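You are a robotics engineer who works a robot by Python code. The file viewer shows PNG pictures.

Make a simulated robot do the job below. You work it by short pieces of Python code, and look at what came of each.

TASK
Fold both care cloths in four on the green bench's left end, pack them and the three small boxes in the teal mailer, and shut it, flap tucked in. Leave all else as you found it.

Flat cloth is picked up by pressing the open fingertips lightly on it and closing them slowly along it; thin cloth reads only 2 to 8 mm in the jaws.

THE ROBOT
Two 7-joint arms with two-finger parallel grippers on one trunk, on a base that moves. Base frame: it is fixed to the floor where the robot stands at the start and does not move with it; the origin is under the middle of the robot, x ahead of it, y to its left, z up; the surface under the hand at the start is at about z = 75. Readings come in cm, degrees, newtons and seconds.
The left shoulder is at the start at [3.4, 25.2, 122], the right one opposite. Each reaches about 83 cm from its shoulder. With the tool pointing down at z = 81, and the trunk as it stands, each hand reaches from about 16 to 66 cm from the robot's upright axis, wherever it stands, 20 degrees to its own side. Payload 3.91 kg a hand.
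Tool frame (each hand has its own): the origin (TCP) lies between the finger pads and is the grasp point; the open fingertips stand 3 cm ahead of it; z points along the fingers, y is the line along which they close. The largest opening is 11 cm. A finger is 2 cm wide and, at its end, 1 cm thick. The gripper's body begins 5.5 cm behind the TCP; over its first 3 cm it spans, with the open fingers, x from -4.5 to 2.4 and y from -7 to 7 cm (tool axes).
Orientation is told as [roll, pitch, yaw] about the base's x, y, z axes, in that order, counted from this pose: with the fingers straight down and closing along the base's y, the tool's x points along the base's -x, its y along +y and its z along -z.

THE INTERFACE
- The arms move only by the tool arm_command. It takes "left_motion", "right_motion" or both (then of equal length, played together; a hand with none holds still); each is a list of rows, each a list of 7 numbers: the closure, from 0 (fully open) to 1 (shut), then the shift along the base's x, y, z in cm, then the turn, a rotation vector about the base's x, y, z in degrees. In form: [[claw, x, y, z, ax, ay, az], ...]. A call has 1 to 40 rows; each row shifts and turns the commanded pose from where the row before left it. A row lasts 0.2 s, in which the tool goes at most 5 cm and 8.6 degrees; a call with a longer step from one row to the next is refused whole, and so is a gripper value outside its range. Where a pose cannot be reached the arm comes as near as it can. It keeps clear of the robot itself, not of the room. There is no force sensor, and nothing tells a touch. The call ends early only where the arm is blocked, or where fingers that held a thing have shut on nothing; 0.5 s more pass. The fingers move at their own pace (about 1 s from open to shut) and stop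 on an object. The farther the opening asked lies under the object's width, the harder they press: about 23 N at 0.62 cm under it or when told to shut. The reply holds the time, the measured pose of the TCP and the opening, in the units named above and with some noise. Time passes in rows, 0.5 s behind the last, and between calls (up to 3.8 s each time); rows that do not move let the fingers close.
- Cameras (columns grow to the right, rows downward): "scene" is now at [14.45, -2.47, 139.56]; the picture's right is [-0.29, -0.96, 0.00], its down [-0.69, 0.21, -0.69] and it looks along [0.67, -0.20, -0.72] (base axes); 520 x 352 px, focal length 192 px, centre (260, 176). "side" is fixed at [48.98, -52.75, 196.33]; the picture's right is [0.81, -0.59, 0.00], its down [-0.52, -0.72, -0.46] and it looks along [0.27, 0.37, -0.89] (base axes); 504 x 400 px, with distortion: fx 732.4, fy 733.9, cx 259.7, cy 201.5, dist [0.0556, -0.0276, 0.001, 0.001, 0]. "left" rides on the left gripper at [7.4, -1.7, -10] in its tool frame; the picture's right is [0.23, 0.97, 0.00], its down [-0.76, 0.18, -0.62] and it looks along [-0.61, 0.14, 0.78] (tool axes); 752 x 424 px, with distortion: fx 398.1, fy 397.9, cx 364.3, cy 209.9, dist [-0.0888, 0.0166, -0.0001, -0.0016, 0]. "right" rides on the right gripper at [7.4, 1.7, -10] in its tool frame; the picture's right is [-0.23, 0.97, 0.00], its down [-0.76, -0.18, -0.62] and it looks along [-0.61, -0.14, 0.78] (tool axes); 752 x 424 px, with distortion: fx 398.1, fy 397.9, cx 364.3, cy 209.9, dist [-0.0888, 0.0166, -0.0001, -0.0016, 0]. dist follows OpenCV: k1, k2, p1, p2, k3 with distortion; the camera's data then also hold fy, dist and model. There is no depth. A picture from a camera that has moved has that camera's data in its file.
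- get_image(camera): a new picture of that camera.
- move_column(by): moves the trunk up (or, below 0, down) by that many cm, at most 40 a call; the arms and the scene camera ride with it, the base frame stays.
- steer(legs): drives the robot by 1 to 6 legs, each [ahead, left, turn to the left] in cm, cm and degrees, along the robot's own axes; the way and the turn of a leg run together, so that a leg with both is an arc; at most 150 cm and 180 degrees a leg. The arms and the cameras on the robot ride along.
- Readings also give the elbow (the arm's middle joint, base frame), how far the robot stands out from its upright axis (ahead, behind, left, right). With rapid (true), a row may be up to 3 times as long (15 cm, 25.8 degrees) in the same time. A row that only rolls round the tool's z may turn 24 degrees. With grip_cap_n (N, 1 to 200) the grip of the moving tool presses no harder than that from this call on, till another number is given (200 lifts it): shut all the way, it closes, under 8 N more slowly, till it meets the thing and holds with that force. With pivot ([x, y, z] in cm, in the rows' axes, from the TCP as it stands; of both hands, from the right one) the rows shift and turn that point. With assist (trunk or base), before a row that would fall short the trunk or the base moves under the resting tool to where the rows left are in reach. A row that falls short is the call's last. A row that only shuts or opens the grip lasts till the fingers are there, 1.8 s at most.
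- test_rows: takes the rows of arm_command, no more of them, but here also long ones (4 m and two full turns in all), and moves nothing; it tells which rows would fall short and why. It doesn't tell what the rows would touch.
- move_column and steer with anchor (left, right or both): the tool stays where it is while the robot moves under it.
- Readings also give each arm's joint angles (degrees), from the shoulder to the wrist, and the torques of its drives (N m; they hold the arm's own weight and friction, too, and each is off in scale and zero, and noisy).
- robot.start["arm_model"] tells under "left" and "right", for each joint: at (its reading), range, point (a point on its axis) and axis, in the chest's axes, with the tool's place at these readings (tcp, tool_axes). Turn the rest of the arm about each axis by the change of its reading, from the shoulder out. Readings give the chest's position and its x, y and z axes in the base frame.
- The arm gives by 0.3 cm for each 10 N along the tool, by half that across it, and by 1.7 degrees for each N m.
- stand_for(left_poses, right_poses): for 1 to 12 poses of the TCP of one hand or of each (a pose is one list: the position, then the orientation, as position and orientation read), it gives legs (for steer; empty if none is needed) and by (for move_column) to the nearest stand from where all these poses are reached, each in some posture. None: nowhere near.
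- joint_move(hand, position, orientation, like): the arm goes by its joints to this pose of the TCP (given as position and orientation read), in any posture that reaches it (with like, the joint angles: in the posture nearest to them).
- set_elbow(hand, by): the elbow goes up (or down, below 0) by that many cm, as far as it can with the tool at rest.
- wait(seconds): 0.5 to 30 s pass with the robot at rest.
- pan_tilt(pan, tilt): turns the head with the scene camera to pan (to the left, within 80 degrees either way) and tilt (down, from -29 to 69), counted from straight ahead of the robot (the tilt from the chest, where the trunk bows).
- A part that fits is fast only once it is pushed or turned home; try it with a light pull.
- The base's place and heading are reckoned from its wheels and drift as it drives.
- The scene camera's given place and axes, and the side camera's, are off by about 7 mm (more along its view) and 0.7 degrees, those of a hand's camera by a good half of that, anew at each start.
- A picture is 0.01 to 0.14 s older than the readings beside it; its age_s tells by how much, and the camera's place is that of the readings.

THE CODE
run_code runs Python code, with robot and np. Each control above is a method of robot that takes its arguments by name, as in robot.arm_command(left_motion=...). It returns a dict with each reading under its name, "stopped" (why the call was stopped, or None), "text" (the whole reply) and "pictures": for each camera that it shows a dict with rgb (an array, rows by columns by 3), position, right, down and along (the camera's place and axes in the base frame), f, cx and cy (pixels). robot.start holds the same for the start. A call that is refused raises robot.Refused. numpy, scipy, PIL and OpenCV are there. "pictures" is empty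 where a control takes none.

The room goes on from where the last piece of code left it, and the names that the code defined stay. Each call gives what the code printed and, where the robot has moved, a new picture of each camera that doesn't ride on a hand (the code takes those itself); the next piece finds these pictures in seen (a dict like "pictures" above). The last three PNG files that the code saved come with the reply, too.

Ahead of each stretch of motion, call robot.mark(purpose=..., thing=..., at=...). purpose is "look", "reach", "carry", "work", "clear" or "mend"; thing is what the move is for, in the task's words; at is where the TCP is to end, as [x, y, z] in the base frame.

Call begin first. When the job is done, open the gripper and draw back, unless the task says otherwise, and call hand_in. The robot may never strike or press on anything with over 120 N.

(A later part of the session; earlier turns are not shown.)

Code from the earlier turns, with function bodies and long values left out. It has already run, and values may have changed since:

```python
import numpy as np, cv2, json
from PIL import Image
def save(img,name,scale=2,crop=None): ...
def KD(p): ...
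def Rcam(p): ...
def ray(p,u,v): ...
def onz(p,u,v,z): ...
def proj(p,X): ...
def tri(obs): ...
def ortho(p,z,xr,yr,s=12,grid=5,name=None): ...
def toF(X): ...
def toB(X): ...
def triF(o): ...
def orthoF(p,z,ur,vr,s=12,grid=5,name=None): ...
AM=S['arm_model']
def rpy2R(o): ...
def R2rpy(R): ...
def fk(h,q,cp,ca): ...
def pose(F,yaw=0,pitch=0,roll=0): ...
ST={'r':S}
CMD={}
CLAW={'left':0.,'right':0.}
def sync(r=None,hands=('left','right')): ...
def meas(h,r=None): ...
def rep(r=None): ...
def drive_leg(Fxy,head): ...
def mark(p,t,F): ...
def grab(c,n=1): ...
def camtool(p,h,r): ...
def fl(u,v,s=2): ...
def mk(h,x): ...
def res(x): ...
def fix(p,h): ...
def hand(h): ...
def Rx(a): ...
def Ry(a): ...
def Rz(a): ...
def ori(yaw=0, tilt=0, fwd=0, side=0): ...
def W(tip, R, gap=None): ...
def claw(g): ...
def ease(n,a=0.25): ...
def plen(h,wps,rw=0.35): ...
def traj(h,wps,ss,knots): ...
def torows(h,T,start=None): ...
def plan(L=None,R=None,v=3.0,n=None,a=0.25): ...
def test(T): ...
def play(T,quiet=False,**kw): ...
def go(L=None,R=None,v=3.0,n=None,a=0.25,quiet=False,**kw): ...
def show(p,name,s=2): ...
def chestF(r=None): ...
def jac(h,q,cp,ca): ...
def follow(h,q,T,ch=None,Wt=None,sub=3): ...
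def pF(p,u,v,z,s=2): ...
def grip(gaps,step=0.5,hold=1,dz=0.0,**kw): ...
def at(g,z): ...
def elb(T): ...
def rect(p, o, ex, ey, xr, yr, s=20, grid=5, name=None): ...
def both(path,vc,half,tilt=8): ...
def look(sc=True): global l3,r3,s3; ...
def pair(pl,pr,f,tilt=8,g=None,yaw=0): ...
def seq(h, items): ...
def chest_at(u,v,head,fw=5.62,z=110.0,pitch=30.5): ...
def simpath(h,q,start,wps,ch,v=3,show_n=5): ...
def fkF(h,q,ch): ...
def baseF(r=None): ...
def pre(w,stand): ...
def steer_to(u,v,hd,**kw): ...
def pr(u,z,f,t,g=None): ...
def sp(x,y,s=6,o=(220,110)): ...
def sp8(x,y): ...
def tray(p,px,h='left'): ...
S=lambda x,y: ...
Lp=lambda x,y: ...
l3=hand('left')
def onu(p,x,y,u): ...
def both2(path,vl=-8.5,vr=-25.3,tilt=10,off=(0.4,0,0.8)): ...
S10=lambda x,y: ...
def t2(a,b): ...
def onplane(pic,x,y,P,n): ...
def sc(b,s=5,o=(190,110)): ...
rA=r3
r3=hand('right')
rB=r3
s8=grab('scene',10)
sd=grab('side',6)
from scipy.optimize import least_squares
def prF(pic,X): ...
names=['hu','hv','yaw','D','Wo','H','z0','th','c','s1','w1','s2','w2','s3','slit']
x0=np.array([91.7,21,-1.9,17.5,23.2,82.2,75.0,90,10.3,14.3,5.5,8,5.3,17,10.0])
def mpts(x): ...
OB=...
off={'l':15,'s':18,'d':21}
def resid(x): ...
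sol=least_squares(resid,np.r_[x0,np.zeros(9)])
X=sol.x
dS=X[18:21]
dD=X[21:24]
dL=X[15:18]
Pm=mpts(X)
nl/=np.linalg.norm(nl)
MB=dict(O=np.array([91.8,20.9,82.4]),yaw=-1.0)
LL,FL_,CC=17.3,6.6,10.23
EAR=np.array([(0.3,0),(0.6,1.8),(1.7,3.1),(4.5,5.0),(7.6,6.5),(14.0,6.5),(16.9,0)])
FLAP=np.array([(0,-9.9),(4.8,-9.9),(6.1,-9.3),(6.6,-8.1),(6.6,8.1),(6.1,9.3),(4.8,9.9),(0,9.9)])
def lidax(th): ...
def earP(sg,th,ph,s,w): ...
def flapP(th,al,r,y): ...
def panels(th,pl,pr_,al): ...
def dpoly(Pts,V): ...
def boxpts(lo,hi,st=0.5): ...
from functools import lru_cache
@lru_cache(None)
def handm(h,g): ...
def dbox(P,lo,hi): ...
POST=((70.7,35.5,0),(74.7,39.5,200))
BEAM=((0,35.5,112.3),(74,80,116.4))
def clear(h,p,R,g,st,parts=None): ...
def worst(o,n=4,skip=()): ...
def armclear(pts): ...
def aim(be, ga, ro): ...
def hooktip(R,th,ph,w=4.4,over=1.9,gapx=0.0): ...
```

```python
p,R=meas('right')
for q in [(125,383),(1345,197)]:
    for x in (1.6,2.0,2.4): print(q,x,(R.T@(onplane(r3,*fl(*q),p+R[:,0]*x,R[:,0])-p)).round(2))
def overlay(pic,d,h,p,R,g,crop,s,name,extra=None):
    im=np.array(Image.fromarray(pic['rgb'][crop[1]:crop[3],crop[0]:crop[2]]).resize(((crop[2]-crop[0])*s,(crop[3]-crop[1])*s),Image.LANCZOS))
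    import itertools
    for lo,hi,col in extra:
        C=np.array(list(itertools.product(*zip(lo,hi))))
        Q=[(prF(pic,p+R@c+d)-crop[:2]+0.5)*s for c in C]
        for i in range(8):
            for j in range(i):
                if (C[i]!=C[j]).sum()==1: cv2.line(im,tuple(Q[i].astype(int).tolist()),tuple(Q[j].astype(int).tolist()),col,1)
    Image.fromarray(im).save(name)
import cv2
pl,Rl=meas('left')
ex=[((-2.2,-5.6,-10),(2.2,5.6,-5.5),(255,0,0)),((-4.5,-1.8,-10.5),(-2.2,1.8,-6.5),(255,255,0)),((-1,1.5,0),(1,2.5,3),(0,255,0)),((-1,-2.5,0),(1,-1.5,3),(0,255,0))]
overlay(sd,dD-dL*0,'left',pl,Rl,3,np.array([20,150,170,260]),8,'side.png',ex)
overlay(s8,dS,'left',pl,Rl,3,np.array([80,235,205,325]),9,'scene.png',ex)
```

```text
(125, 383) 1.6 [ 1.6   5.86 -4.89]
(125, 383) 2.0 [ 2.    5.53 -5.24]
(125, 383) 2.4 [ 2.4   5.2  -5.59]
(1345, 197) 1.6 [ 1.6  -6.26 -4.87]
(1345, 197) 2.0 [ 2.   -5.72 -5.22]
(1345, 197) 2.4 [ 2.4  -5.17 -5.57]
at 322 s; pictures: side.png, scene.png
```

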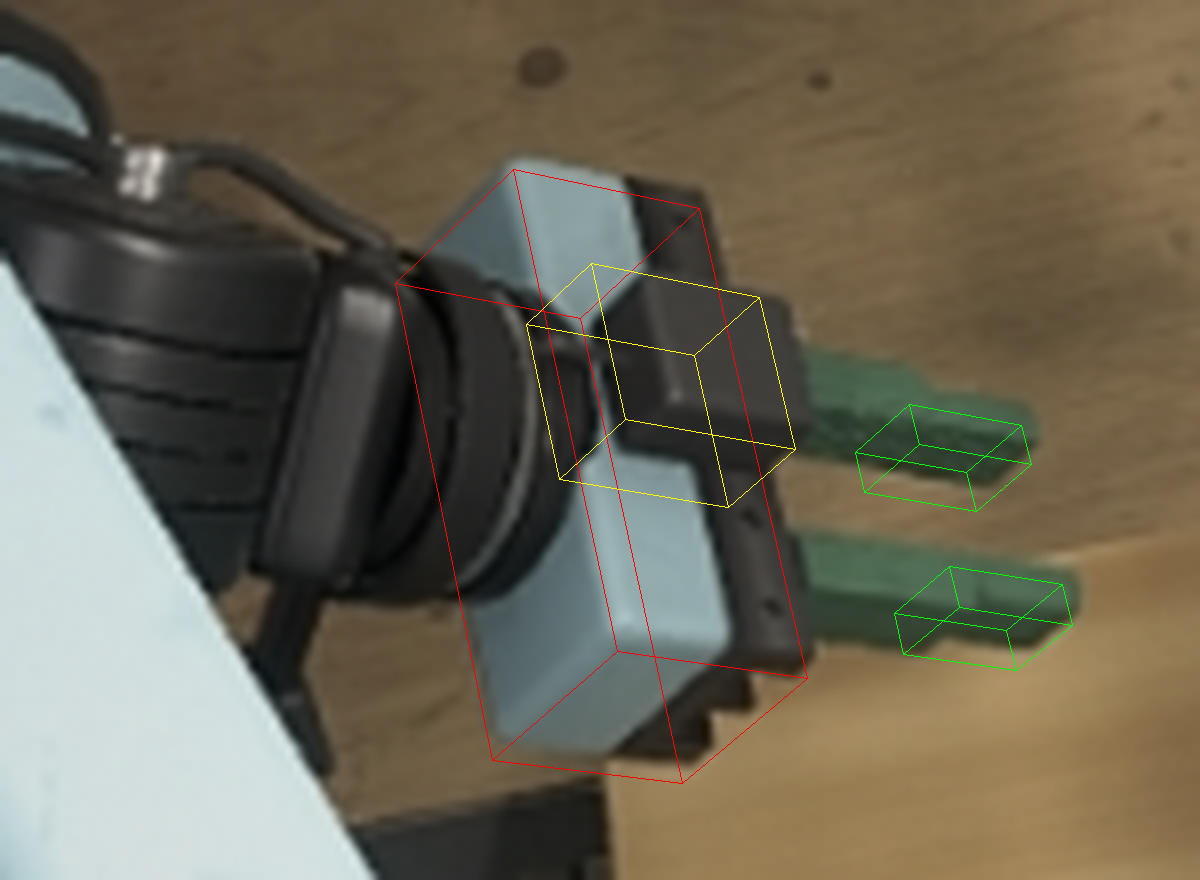

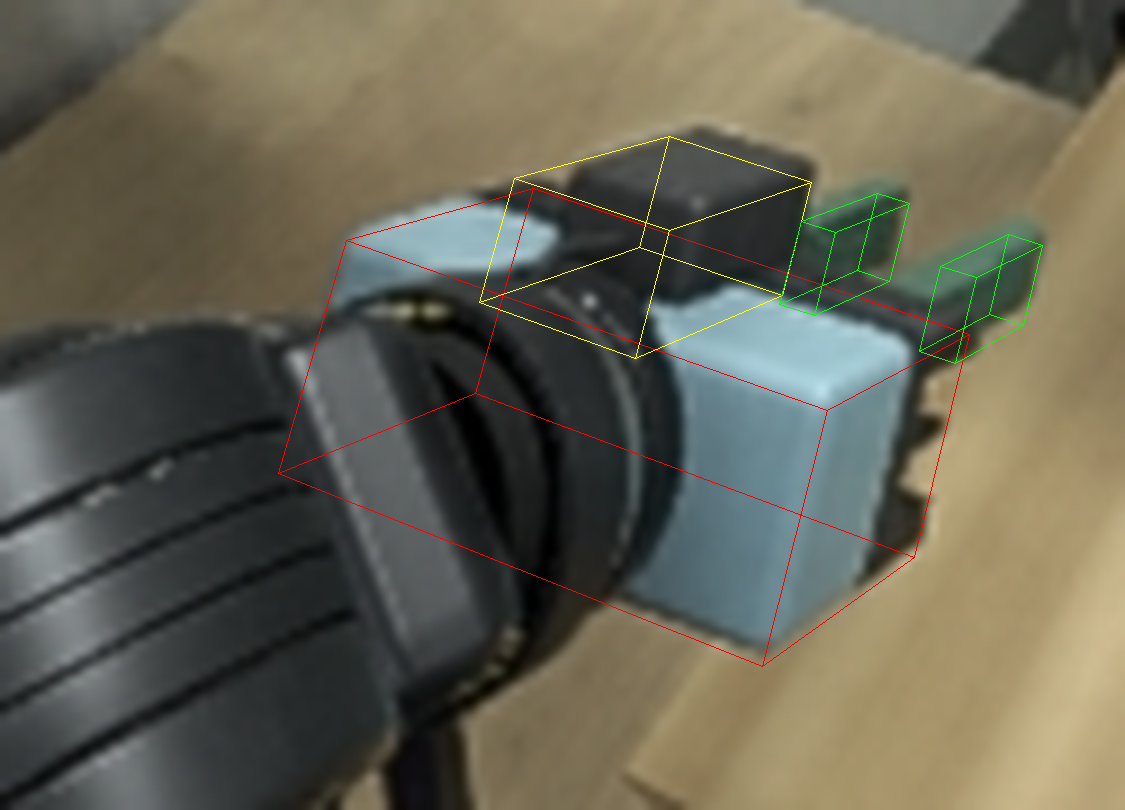

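```python
@lru_cache(None)
def handm(h,g):
    sy=-1 if h=='left' else 1; H={}
    for k,s in(('f+',1),('f-',-1)):
        H[k]=np.r_[boxpts((-1,g/2,0.1),(1,g/2+1,3),0.25),boxpts((-1,g/2,-5.5),(1,g/2+1.45,0.1),0.35)]*[1,s,1]
    H['body']=np.r_[boxpts((-2.4,-5.35,-10),(2.4,5.35,-5.5),0.6),boxpts((-4.6,-1.8,-9.2),(-2.4,1.8,-5.5),0.6),boxpts((-3.1,-3.1,-16),(3.1,3.1,-10),1)]
    c=np.array([7.4,sy*1.7,-10]); al=np.array([-0.61,-sy*0.14,0.78]); rt=np.array([-sy*0.23,0.97,0]); dn=np.cross(al,rt)
    B=boxpts((-1.6,-1.6,-3),(1.6,1.6,0.2),0.5); H['cam']=np.r_[c+B@np.array([rt,dn,al]),boxpts((3,sy*1.7-1,-15),(8,sy*1.7+1,-12),1)]
    return H
for be in (30,36):
  for ga in (26,32):
    for ro in (-30,0,30,55,75):
        R=aim(be,ga,ro); m=[]
        for ph in (0,15,45,90,130):
            tip,eff=hooktip(R,89,ph,over=1.7); o=clear('left',tip-3*R[:,2],R,0.1,(89,ph,0,0)); m.append(worst(o,1,[('f+','earL'),('f-','earL')])[0]+(ph,))
        tip,eff=hooktip(R,89,0,over=1.7); w=tip-22*R[:,2]
        print(be,ga,ro,'tip',tip.round(1),'wr',w.round(1),'dist',np.linalg.norm(w-[17,20.3,109]).round(1),'eff',eff.round(2),min(m,key=lambda t:t[1]),m[0])
q=ST['r']['left_joint angles']; t,Rt,pts,J=jac('left',np.array(q,float),*chestF()); print(np.round(pts,1)); print(np.array(AM['left']['range']))
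```

```text
30 26 -30 tip [93.7 36.7 97.8] wr [ 76.6  28.4 108.8] dist 60.1 eff 0.38 (('body', 'flap'), 1.3, 0) (('body', 'flap'), 1.3, 0)
30 26 0 tip [93.6 36.6 97.6] wr [ 76.5  28.3 108.6] dist 60.0 eff 0.38 (('body', 'flap'), 1.1, 0) (('body', 'flap'), 1.1, 0)
30 26 30 tip [93.6 36.7 97.7] wr [ 76.5  28.3 108.7] dist 60.0 eff 0.38 (('body', 'flap'), 1.0, 0) (('body', 'flap'), 1.0, 0)
30 26 55 tip [93.7 36.8 97.8] wr [ 76.6  28.4 108.8] dist 60.1 eff 0.38 (('body', 'flap'), 0.8, 0) (('body', 'flap'), 0.8, 0)
30 26 75 tip [93.7 36.7 97.7] wr [ 76.5  28.4 108.7] dist 60.1 eff 0.38 (('body', 'flap'), 1.1, 0) (('body', 'flap'), 1.1, 0)
30 32 -30 tip [93.6 36.9 97.8] wr [ 77.4  26.8 108.8] dist 60.8 eff 0.36 (('body', 'flap'), 0.8, 0) (('body', 'flap'), 0.8, 0)
30 32 0 tip [93.5 36.8 97.5] wr [ 77.3  26.7 108.5] dist 60.7 eff 0.36 (('body', 'flap'), 0.4, 0) (('body', 'flap'), 0.4, 0)
30 32 30 tip [93.5 36.8 97.7] wr [ 77.4  26.7 108.7] dist 60.7 eff 0.36 (('body', 'flap'), 0.4, 0) (('body', 'flap'), 0.4, 0)
30 32 55 tip [93.6 36.9 97.8] wr [ 77.4  26.8 108.8] dist 60.8 eff 0.36 (('body', 'flap'), 0.2, 0) (('body', 'flap'), 0.2, 0)
30 32 75 tip [93.6 36.9 97.7] wr [ 77.4  26.8 108.7] dist 60.7 eff 0.36 (('body', 'flap'), 0.7, 0) (('body', 'flap'), 0.7, 0)
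36 26 -30 tip [93.8 36.7 97.6] wr [ 77.8  28.9 110.5] dist 61.4 eff 0.49 (('body', 'flap'), 0.7, 0) (('body', 'flap'), 0.7, 0)
36 26 0 tip [93.6 36.6 97.3] wr [ 77.6  28.7 110.2] dist 61.2 eff 0.49 (('body', 'flap'), 0.4, 0) (('body', 'flap'), 0.4, 0)
36 26 30 tip [93.7 36.6 97.5] wr [ 77.7  28.8 110.4] dist 61.3 eff 0.49 (('body', 'flap'), 0.3, 0) (('body', 'flap'), 0.3, 0)
36 26 55 tip [93.8 36.7 97.6] wr [ 77.8  28.9 110.5] dist 61.4 eff 0.49 (('body', 'flap'), 0.1, 0) (('body', 'flap'), 0.1, 0)
36 26 75 tip [93.7 36.6 97.5] wr [ 77.7  28.8 110.4] dist 61.3 eff 0.49 (('body', 'flap'), 1.0, 0) (('body', 'flap'), 1.0, 0)
36 32 -30 tip [93.7 36.8 97.6] wr [ 78.6  27.4 110.5] dist 62.0 eff 0.48 (('body', 'flap'), 0.2, 0) (('body', 'flap'), 0.2, 0)
36 32 0 tip [93.5 36.7 97.3] wr [ 78.4  27.2 110.2] dist 61.8 eff 0.48 (('body', 'flap'), 0.0, 0) (('body', 'flap'), 0.0, 0)
36 32 30 tip [93.7 36.8 97.5] wr [ 78.6  27.3 110.5] dist 62.0 eff 0.48 (('body', 'flap'), -0.1, 0) (('body', 'flap'), -0.1, 0)
36 32 55 tip [93.7 36.8 97.6] wr [ 78.6  27.4 110.5] dist 62.0 eff 0.48 (('body', 'flap'), -0.1, 0) (('body', 'flap'), -0.1, 0)
36 32 75 tip [93.6 36.8 97.5] wr [ 78.5  27.3 110.4] dist 61.9 eff 0.48 (('cam', 'flap'), 0.6, 0) (('cam', 'flap'), 0.6, 0)
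[[ 20.3  14.2 108.9]
 [ 17.   20.3 108.9]
 [ 17.4  28.4 103. ]
 [ 21.3  46.8  89. ]
 [ 29.9  41.8  91.5]
 [ 43.4  28.   99.5]
 [ 47.3  28.3  95.6]]
[[ -66.  170.]
 [ -23.  147.]
 [-147.  147.]
 [   2.  144.]
 [-164.  164.]
 [-115.  115.]
 [-172.  172.]]
at 322 s; pictures: none, as the robot has not moved
```

```python
def flapgrip(th,al,psi=35,r=3.2,y=-6.0,back=0.0):
    e,b,n=lidax(th); a=np.radians(al); er=np.cos(a)*e+np.sin(a)*n; ps=np.radians(psi)
    z=np.cos(ps)*b-np.sin(ps)*er; x=np.sin(ps)*b+np.cos(ps)*er; R=np.c_[x,np.cross(z,x),z]
    return flapP(th,al,r,y)-back*z,R
def chk(T,st,skip=(),every=1):
    for h in T:
        o=follow(h,ST['r'][h+'_joint angles'],T[h]); res=[]
        for i in range(0,len(T[h]),every):
            p,R,c=T[h][i]; s_=st(i) if callable(st) else st
            res.append((worst(clear(h,p,R,max(0.1,(1-c)*11),s_),1,skip)[0],i))
        ac=np.array([armclear(a[1]) for a in o])
        print(h,'n',len(o),'hand',sorted(res,key=lambda t:t[0][1])[:3],'arm post/beam',ac.min(0),'ik err',round(max(a[2] for a in o),2))
        for i in np.unique(np.linspace(0,len(o)-1,5).round().astype(int)): print('  ',i,'elb',o[i][1][3].round(0),'wr',o[i][1][5].round(0),'q',o[i][0].round(0))
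tp,Rf=flapgrip(89,0,back=6.0); print(tp.round(1),Rf.round(2))
wpR=[W((80.5,15,92),ori(-25,5,0,10),5.5),W((83,8,102),ori(-65,-25),4),W(tp+[-1.2,-0.6,0.6],Rf,3.2),W(tp,Rf,3.2)]
T=plan(R=wpR,v=3); test(T); chk(T,(89,0,0,0))
for al in (-18,0,45,90,120,135,150):
    t,R=flapgrip(89,al); print(al,t.round(1),'wr',(t-22*R[:,2]).round(0),worst(clear('right',t-3*R[:,2],R,0.3,(89,90,0,al)),3,[('f+','flap'),('f-','flap')]))
RH=aim(31,34,0)
for ph in (0,15,45,90,130,145):
    tip,eff=hooktip(RH,89,ph,w=4.1,over=2.2); print(ph,tip.round(1),round(eff,2),'wr',(tip-22*RH[:,2]).round(1),worst(clear('left',tip-3*RH[:,2],RH,0.1,(89,ph,0,-18)),3,[('f+','earL'),('f-','earL')]))
wpL=[W((68,28,91),aim(38,12,0),1.5),W((79,29.5,97.5),aim(33,27,0),0.5),W((88.5,34,99.4),RH,0),W((93.8,36.8,99.2),RH,0),W((93.8,36.8,97.3),RH,0)]
T=plan(L=wpL,v=3); test(T); chk(T,(89,0,0,-18),[('f+','earL'),('f-','earL')])
```

```text
[ 91.2  10.  106.3] [[-0.    1.    0.02]
 [ 0.57 -0.02  0.82]
 [ 0.82  0.02 -0.57]]
test 18 rows: every row is in reach
right n 18 hand [((('f+', 'flap'), 2.2), 16), ((('f+', 'flap'), 2.2), 17), ((('f+', 'flap'), 2.4), 14)] arm post/beam [ 9.6 10.9] ik err 0.0
   0 elb [ 71. -10. 106.] wr [ 73.  21. 106.] q [114.   9. -86.  72.  60. -93.  94.]
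   4 elb [ 74. -16. 106.] wr [ 78.  14. 113.] q [113.  20. -73.  81.  73. -97. 108.]
   8 elb [ 75. -23. 107.] wr [ 84.   4. 120.] q [ 113.   31.  -59.   83.   89. -102.  129.]
   13 elb [ 74. -28. 105.] wr [ 88.  -7. 122.] q [108.  40. -46.  83.  96. -86. 150.]
   17 elb [ 74. -29. 103.] wr [ 91.  -8. 119.] q [104.  40. -42.  80.  94. -74. 151.]
-18 [ 92.3  14.9 102.8] wr [ 96.  -3. 115.] [(('f+', 'lid'), 2.3), (('f-', 'lid'), 2.3), (('body', 'flap'), 4.0)]
0 [ 91.3  14.9 102.9] wr [ 91.  -3. 116.] [(('f+', 'lid'), 2.3), (('f-', 'lid'), 2.3), (('body', 'flap'), 4.0)]
45 [ 89.1  14.9 101.9] wr [ 80.  -3. 111.] [(('f-', 'lid'), 2.3), (('f+', 'lid'), 2.3), (('body', 'flap'), 4.0)]
90 [88.2 15.  99.6] wr [75. -3. 99.] [(('f-', 'lid'), 2.3), (('f+', 'lid'), 2.3), (('f-', 'earR'), 3.9)]
120 [88.7 15.  98. ] wr [78. -3. 92.] [(('f-', 'lid'), 1.4), (('f+', 'lid'), 2.0), (('body', 'earR'), 2.5)]
135 [89.2 14.9 97.4] wr [80. -3. 88.] [(('body', 'earR'), 0.4), (('f-', 'lid'), 0.8), (('f+', 'lid'), 1.7)]
150 [89.8 14.9 96.9] wr [83. -3. 86.] [(('body', 'earR'), -0.1), (('cam', 'wallR'), -0.1), (('f-', 'lid'), 0.1)]
0 [93.8 36.7 97.4] 0.38 wr [ 78.2  26.2 108.7] [(('body', 'flap'), 1.0), (('body', 'lid'), 1.6), (('f-', 'lid'), 1.8)]
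15 [92.7 36.8 97.4] 0.41 wr [ 77.   26.2 108.7] [(('body', 'flap'), 2.0), (('f-', 'lid'), 2.5), (('body', 'lid'), 2.6)]
45 [90.6 36.  97.4] 0.54 wr [ 75.   25.5 108.7] [(('f-', 'lid'), 3.0), (('body', 'post'), 3.3), (('f-', 'flap'), 3.3)]
90 [88.9 33.6 97. ] 0.84 wr [ 73.2  23.  108.3] [(('f-', 'lid'), 2.5), (('f-', 'flap'), 3.2), (('f+', 'lid'), 3.6)]
130 [89.3 30.6 96.2] 1.0 wr [ 73.7  20.1 107.5] [(('f-', 'lid'), 1.2), (('f+', 'lid'), 1.9), (('f-', 'flap'), 2.8)]
145 [89.9 29.8 95.8] 0.94 wr [ 74.3  19.3 107.2] [(('f-', 'lid'), 0.7), (('f+', 'lid'), 1.3), (('f-', 'flap'), 2.7)]
test 18 rows: left hand would fall short: row 8, 9, 10, 11, 12, 13, 14, 15, 16 (row 8: the arm would meet the other arm; short by 1.0 cm and 1.0 degrees; the last pose is in reach with the trunk moved by -5.0 cm; with assist the robot looks for a place from which the rows are in reach)
left n 18 hand [((('body', 'flap'), 0.9), 17), ((('body', 'flap'), 1.2), 16), ((('body', 'flap'), 1.5), 15)] arm post/beam [2.  2.6] ik err 0.0
   0 elb [22. 47. 89.] wr [ 44.  28. 100.] q [ 67.  42. -51. 137.  27. -82.  46.]
   4 elb [30. 44. 89.] wr [ 50.  25. 104.] q [ 77.  29. -52. 128.  22. -90.  49.]
   8 elb [40. 39. 93.] wr [ 60.  22. 109.] q [ 89.  14. -53. 107.  13. -94.  53.]
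   13 elb [ 47.  33. 100.] wr [ 74.  24. 111.] q [103.  -1. -53.  64.   7. -77.  53.]
   17 elb [ 48.  30. 103.] wr [ 78.  26. 109.] q [106.  -7. -53.  45.   8. -64.  51.]
at 322 s; pictures: scene, side
```

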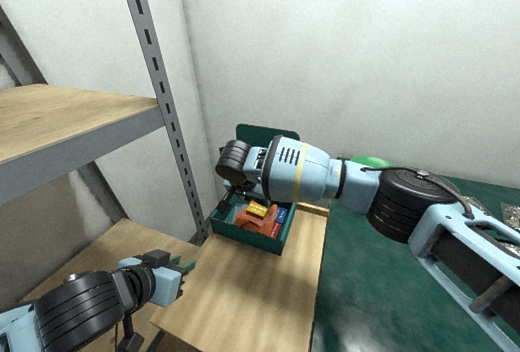

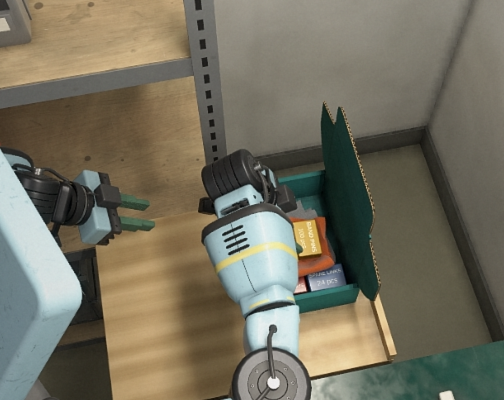

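```python
TR=plan(R=wpR,v=3)['right']; n=len(TR)
TL=plan(L=[W((67,28,90.5),aim(38,12,0),1.8),W((76,28.8,96),aim(34,24,0),0.8)],n=11)['left']
T={'right':TR,'left':[(CMD['left'][0],CMD['left'][1],CLAW['left'])]*(n-len(TL))+TL}
test(T); chk(T,(89,0,0,0))
mark('reach','teal mailer flap',tuple(flapgrip(89,0)[0]))
play(T); look(True)
```

```text
test 18 rows: every row is in reach
right n 18 hand [((('f+', 'flap'), 2.2), 16), ((('f+', 'flap'), 2.2), 17), ((('f+', 'flap'), 2.4), 14)] arm post/beam [ 9.6 10.9] ik err 0.0
   0 elb [ 71. -10. 106.] wr [ 73.  21. 106.] q [114.   9. -86.  72.  60. -93.  94.]
   4 elb [ 74. -16. 106.] wr [ 78.  14. 113.] q [113.  20. -73.  81.  73. -97. 108.]
   8 elb [ 75. -23. 107.] wr [ 84.   4. 120.] q [ 113.   31.  -59.   83.   89. -102.  129.]
   13 elb [ 74. -28. 105.] wr [ 88.  -7. 122.] q [108.  40. -46.  83.  96. -86. 150.]
   17 elb [ 74. -29. 103.] wr [ 91.  -8. 119.] q [104.  40. -42.  80.  94. -74. 151.]
left n 18 hand [((('body', 'post'), 4.6), 17), ((('body', 'post'), 4.9), 16), ((('f+', 'post'), 5.4), 15)] arm post/beam [12.5  6.3] ik err 0.0
   0 elb [21. 47. 89.] wr [ 43.  28. 100.] q [ 66.  43. -51. 137.  28. -81.  45.]
   4 elb [21. 47. 89.] wr [ 43.  28. 100.] q [ 66.  43. -51. 137.  28. -81.  45.]
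   8 elb [24. 46. 89.] wr [ 45.  27. 101.] q [ 69.  40. -51. 136.  26. -84.  46.]
   13 elb [34. 42. 90.] wr [ 53.  23. 106.] q [ 81.  23. -53. 122.  17. -93.  51.]
   17 elb [39. 39. 93.] wr [ 59.  21. 108.] q [ 88.  14. -54. 108.  12. -95.  53.]
l tcp [73.78 27.72 97.68] tip [76.05 28.73 96.01] err [ 0.05 -0.07  0.  ] [-0.1 -0.2  0.2] gap 0.8 elb [39. 39. 93.] q [ 88  14 -53 108  12 -95  53]
r tcp [ 91.09   7.6  108.06] tip [ 91.15  10.05 106.33] err [-0.03  0.07  0.  ] [-0.3  0.1  0.2] gap 3.17 elb [ 74. -29. 104.] q [104  40 -43  80  95 -74 152]
t 325.9 base [22.48 -5.46] 28.6 chest [ 27.59  -2.63 109.94] pitch 30.5 out [70.0, 30.0, 37.0, 53.0]
NOTE ["left joints allow a turn about the tool's z of: [300.0, -120.0]", "right joints allow a turn about the tool's z of: [20.0, -320.0]"]
at 326 s; pictures: scene, side, left.png, right.png, scene.png
```

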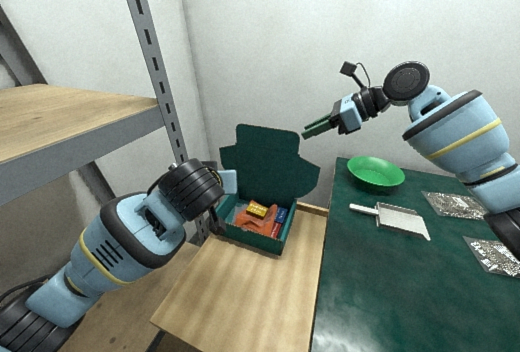

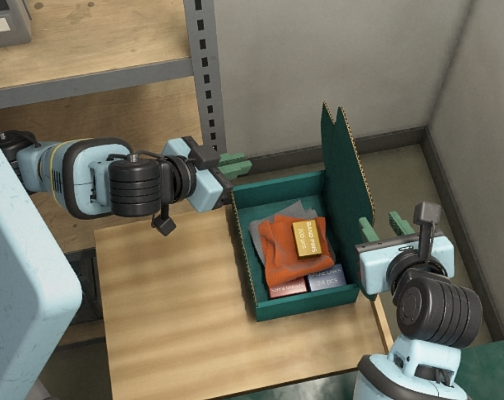

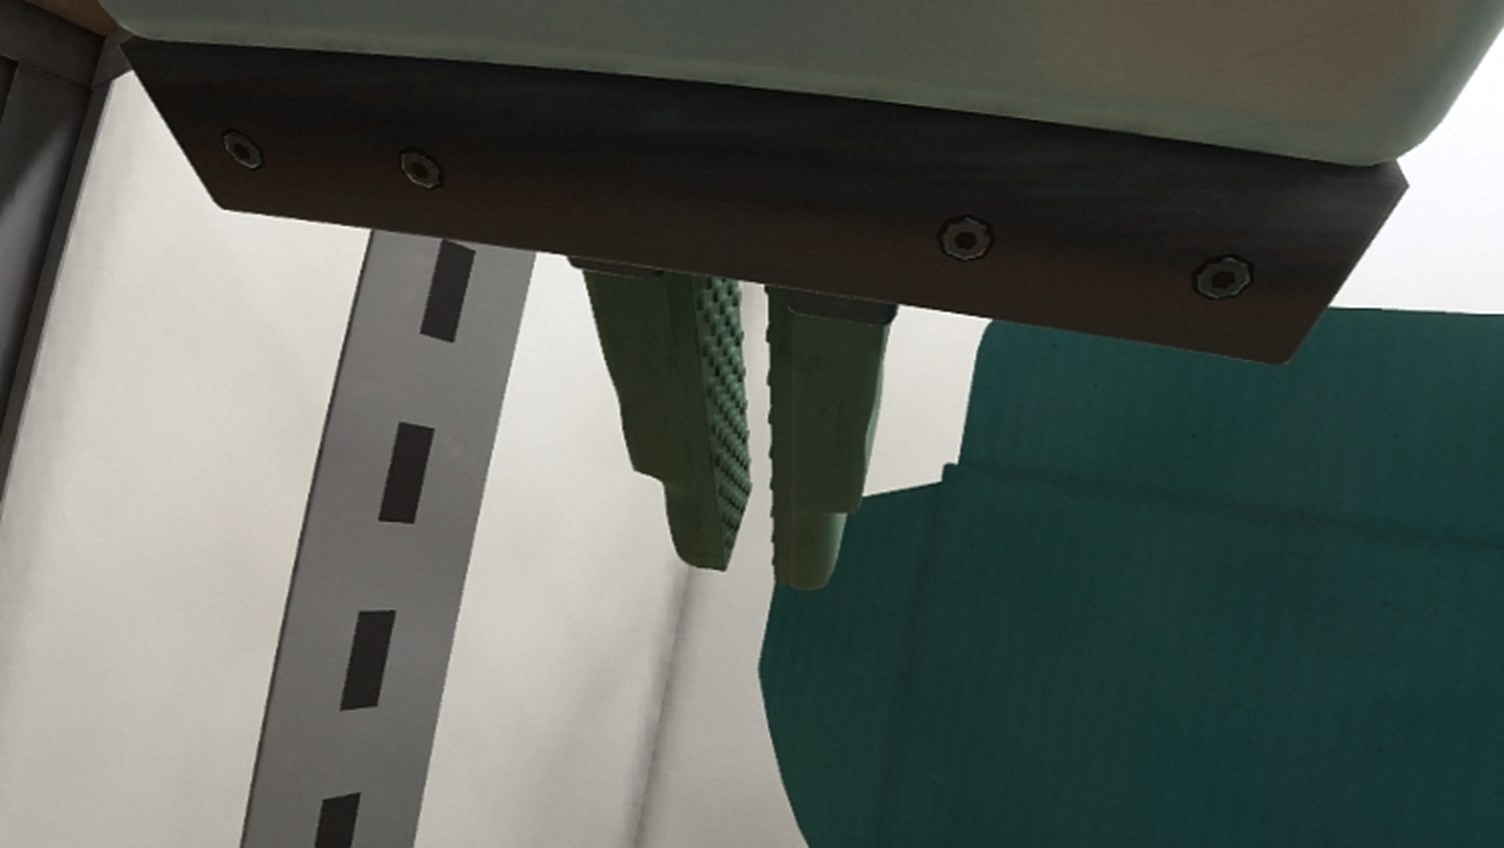

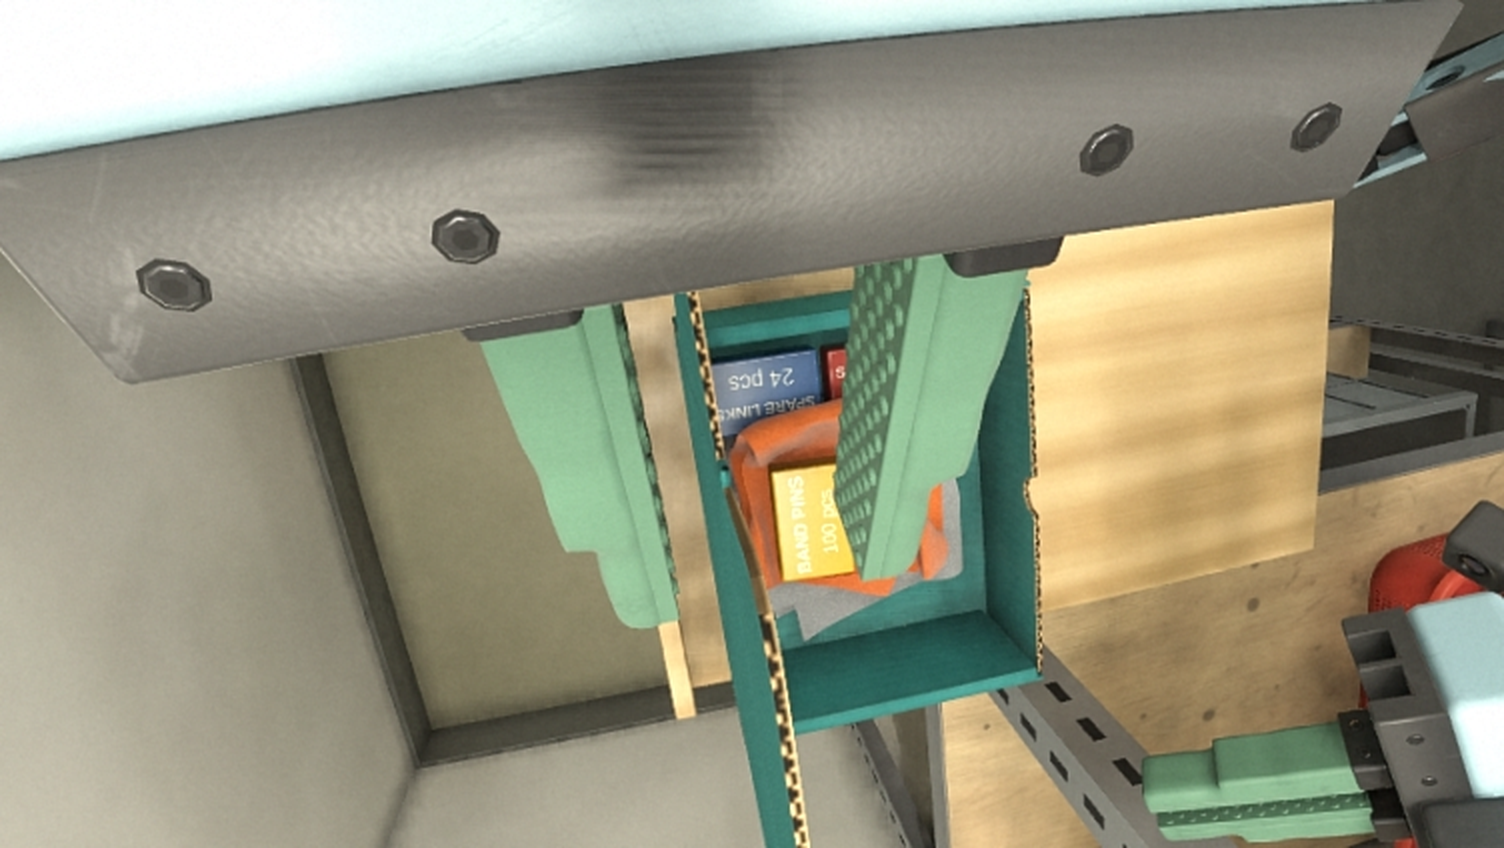

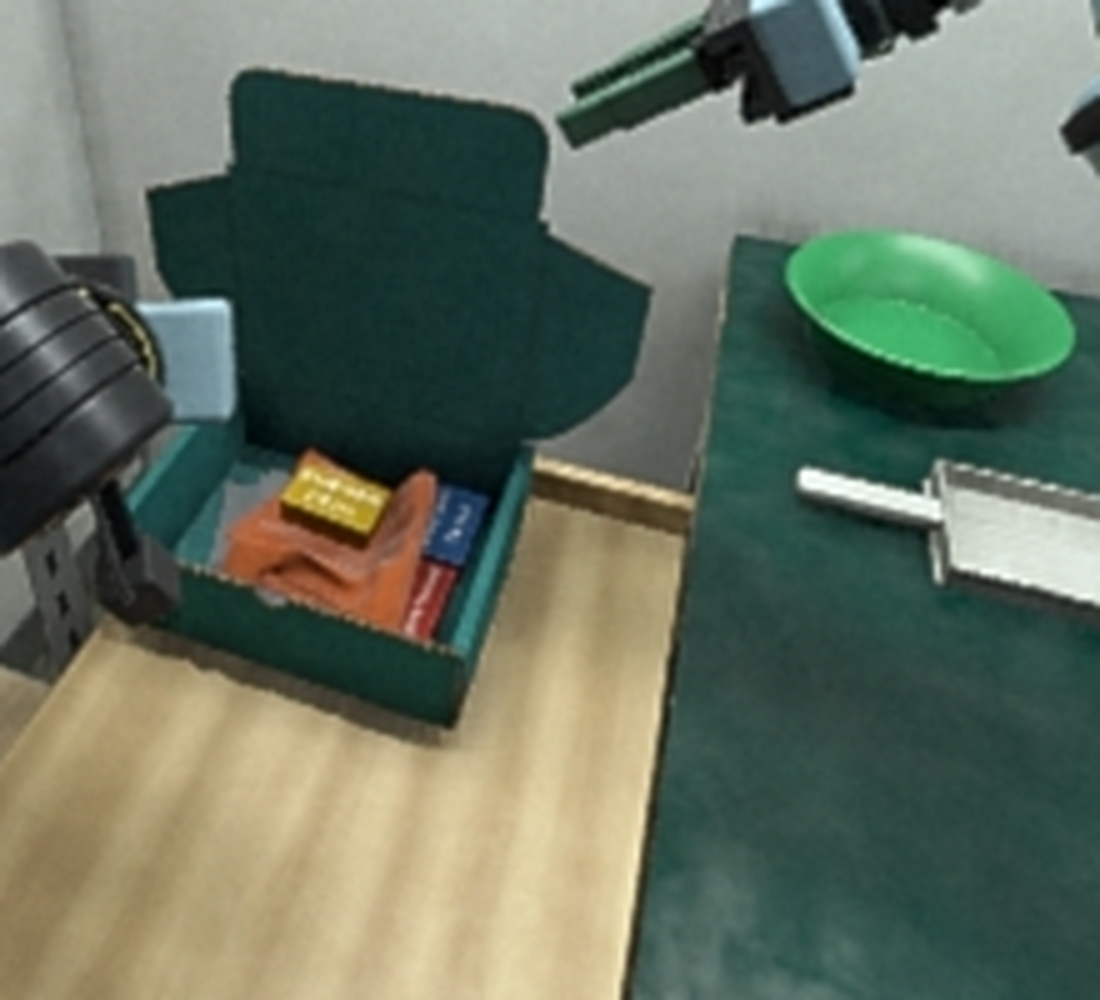

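```python
def draw(pic,st,name,d=0,flip=True,s=2,crop=None,keys=None):
    a=pic['rgb']
    if flip: a=a[::-1,::-1]; org=np.zeros(2)
    else: a=a[crop[1]:crop[3],crop[0]:crop[2]]; org=np.array(crop[:2])
    im=np.array(Image.fromarray(np.ascontiguousarray(a)).resize((a.shape[1]*s,a.shape[0]*s),Image.LANCZOS))
    o=toF(pic['position']); al=toF(pic['along'])
    for k,V in panels(*st).items():
        if keys and k not in keys: continue
        for i in range(len(V)):
            Q=[]
            for t in np.linspace(0,1,9):
                Xp=V[i]+(V[(i+1)%len(V)]-V[i])*t+d
                if (Xp-o)@al<0.45*np.linalg.norm(Xp-o): continue
                q=prF(pic,Xp); q=np.array([751,423])-q if flip else q-org
                Q.append((q+0.5)*s-0.5)
            if len(Q)>1: cv2.polylines(im,[np.round(Q).astype(np.int32)],False,(255,60,255),1,cv2.LINE_AA)
    Image.fromarray(im).save(name)
draw(r3,(89,0,0,0),'right.png'); draw(l3,(89,0,0,0),'left.png',dL)
p,R=meas('right')
print('flap edge',[ (onplane(r3,*fl(*q),np.array([0,y,0]),np.array([0,1.,0]))).round(2) for q,y in [((726,476),10.7),((766,612),11.6)]],[pF(r3,*q,106.4).round(2) for q in [(790,760),(802,840)]])
for u in (91.0,91.5,92): print(u,[onu(l3,*fl(*q),u).round(2) for q in [(941,482),(944,464),(959,465),(760,668),(862,497)]])
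print('post in left',[ (onplane(l3,*fl(*q),np.array([uu,0,0]),np.array([1.,0,0]))).round(1) for q,uu in [((533,255),74.3),((413,845),74.3),((372,232),70.4),((242,845),70.4)]])
```

```text
flap edge [array([91.28, 10.7 , 99.93]), array([ 91.26,  11.6 , 105.68])] [array([ 91.34,  14.59, 106.4 ]), array([ 91.38,  16.67, 106.4 ])]
91.0 [array([91.  , 30.84, 98.06]), array([91.  , 30.85, 98.73]), array([91.  , 30.28, 98.78]), array([91.  , 36.96, 89.4 ]), array([91.  , 33.89, 96.97])]
91.5 [array([91.5 , 31.03, 98.08]), array([91.5 , 31.03, 98.76]), array([91.5 , 30.45, 98.81]), array([91.5 , 37.26, 89.27]), array([91.5 , 34.13, 96.97])]
92 [array([92.  , 31.21, 98.09]), array([92.  , 31.22, 98.79]), array([92.  , 30.63, 98.84]), array([92.  , 37.55, 89.13]), array([92.  , 34.36, 96.97])]
post in left [array([ 74.3,  34.9, 100.9]), array([74.3, 35. , 87.6]), array([ 70.4,  34.6, 100.1]), array([70.4, 34.8, 88.7])]
at 326 s; pictures: right.png, left.png
```

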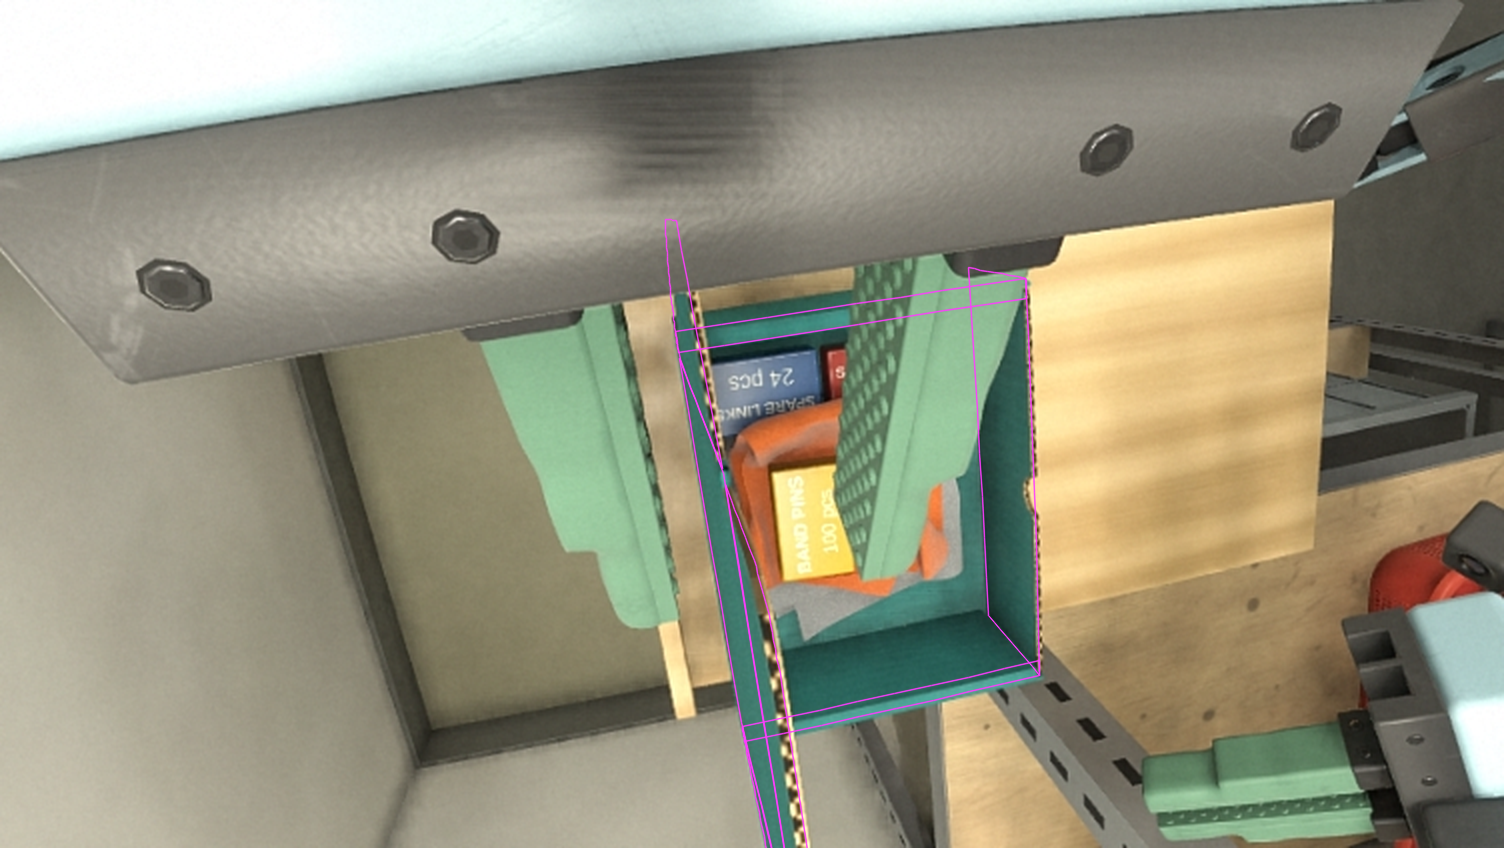

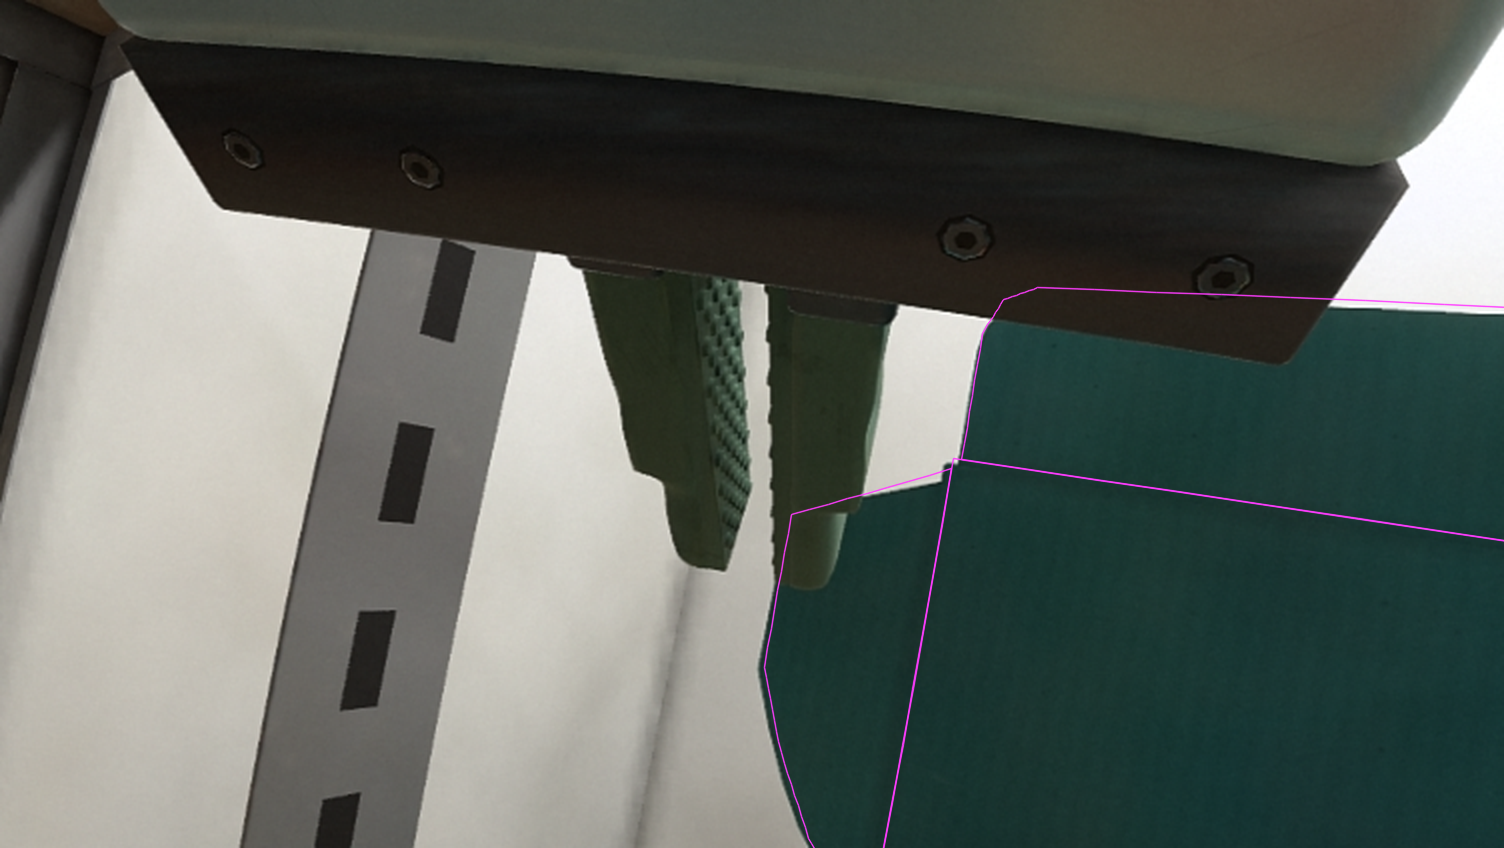

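```python
dL=np.array([-0.3,-0.15,-0.85]); POST=((70.4,34.8,0),(74.4,39,200)); BEAM=((0,34.8,111.6),(74,80,116.4))
def clearL(p,R,g,st):
    o=clear('left',p-dL,R,g,st)
    for k,Q in handm('left',round(g,1)).items(): o[k,'post']=dbox(p+Q@R.T,*POST).min()
    return o
t0,Rf=flapgrip(89,0)
mark('reach','teal mailer flap',t0)
play({'right':seq('right',[(t0-2.5*Rf[:,2],Rf,2.2,2),(t0,Rf,1.4,2)])},quiet=True)
r=play({'right':seq('right',[(t0,Rf,0,1)])},grip_cap_n=15)
RH=aim(31,34,0)
th0,_=hooktip(RH,89,0,w=4.1,over=2.2); th0=th0+dL; print(th0)
wpL=[W((84,31.5,98.2),aim(32,31,0),0.0),W(th0+[-3.5,-1.8,1.9],RH,0)]
TL=plan(L=wpL,v=2.2)['left']; n=len(TL)
TR=[]
for i in range(n):
    t,R=flapgrip(89,-15*min(1,(i+1)/5)); TR.append((t-3*R[:,2],R,1.0))
T={'left':TL,'right':TR}; test(T); chk({'left':TL},(89,0,0,-15))
if 0.05<r['right_finger_gap']<0.8:
    mark('reach','teal mailer left ear',th0); play(T)
look(True); draw(l3,(89,0,0,-15),'left.png',dL)
```

```text
NOTE ["right joints allow a turn about the tool's z of: [20.0, -320.0]"]
l tcp [73.77 27.77 97.66] tip [76.04 28.78 95.99] err [ 0.04 -0.02 -0.02] [-0.1 -0.2  0.1] gap 0.8 elb [39. 39. 93.] q [ 88  14 -53 108  12 -94  53]
r tcp [ 91.33  12.54 104.57] tip [ 91.4   14.98 102.84] err [ 0.06  0.09 -0.05] [-0.3  0.2 -0.1] gap 0.27 elb [ 74. -25. 102.] q [103  34 -45  76  90 -70 151]
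t 327.7 base [22.48 -5.46] 28.6 chest [ 27.57  -2.62 109.94] pitch 30.5 out [72.0, 31.0, 38.0, 50.0]
NOTE ["right joints allow a turn about the tool's z of: [20.0, -320.0]"]
[93.49 36.58 96.51]
test 9 rows: every row is in reach
left n 9 hand [((('f-', 'earL'), 1.1), 8), ((('f-', 'earL'), 1.6), 7), ((('body', 'post'), 2.3), 3)] arm post/beam [2.6 3.1] ik err 0.0
   0 elb [40. 39. 93.] wr [ 60.  21. 109.] q [ 89.  13. -53. 107.  11. -94.  53.]
   2 elb [42. 37. 95.] wr [ 64.  21. 109.] q [ 92.   9. -53.  97.  10. -92.  53.]
   4 elb [44. 36. 97.] wr [ 68.  22. 110.] q [ 96.   5. -53.  85.   8. -87.  54.]
   6 elb [46. 34. 99.] wr [ 72.  23. 110.] q [ 99.   1. -53.  72.   7. -80.  53.]
   8 elb [ 46.  33. 100.] wr [ 74.  24. 110.] q [102.  -1. -53.  64.   7. -76.  53.]
l tcp [87.88 33.34 99.97] tip [90.01 34.77 98.42] err [ 0.02 -0.01  0.01] [-0.1 -0.1 -0.1] gap 0.0 elb [ 47.  33. 100.] q [101  -1 -52  64   6 -76  52]
r tcp [ 92.54  12.5  104.42] tip [ 92.18  14.96 102.74] err [ 0.    0.07 -0.05] [-0.2 -0.2 -0.1] gap 0.25 elb [ 74. -23. 103.] q [106  30 -44  63  99 -76 152]
t 330.0 base [22.48 -5.46] 28.6 chest [ 27.61  -2.61 109.88] pitch 30.6 out [79.0, 31.0, 32.0, 48.0]
NOTE ["left joints allow a turn about the tool's z of: [260.0, -130.0]", "right joints allow a turn about the tool's z of: [20.0, -320.0]"]
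at 330 s; pictures: scene, side, right.png, scene.png, left.png
```

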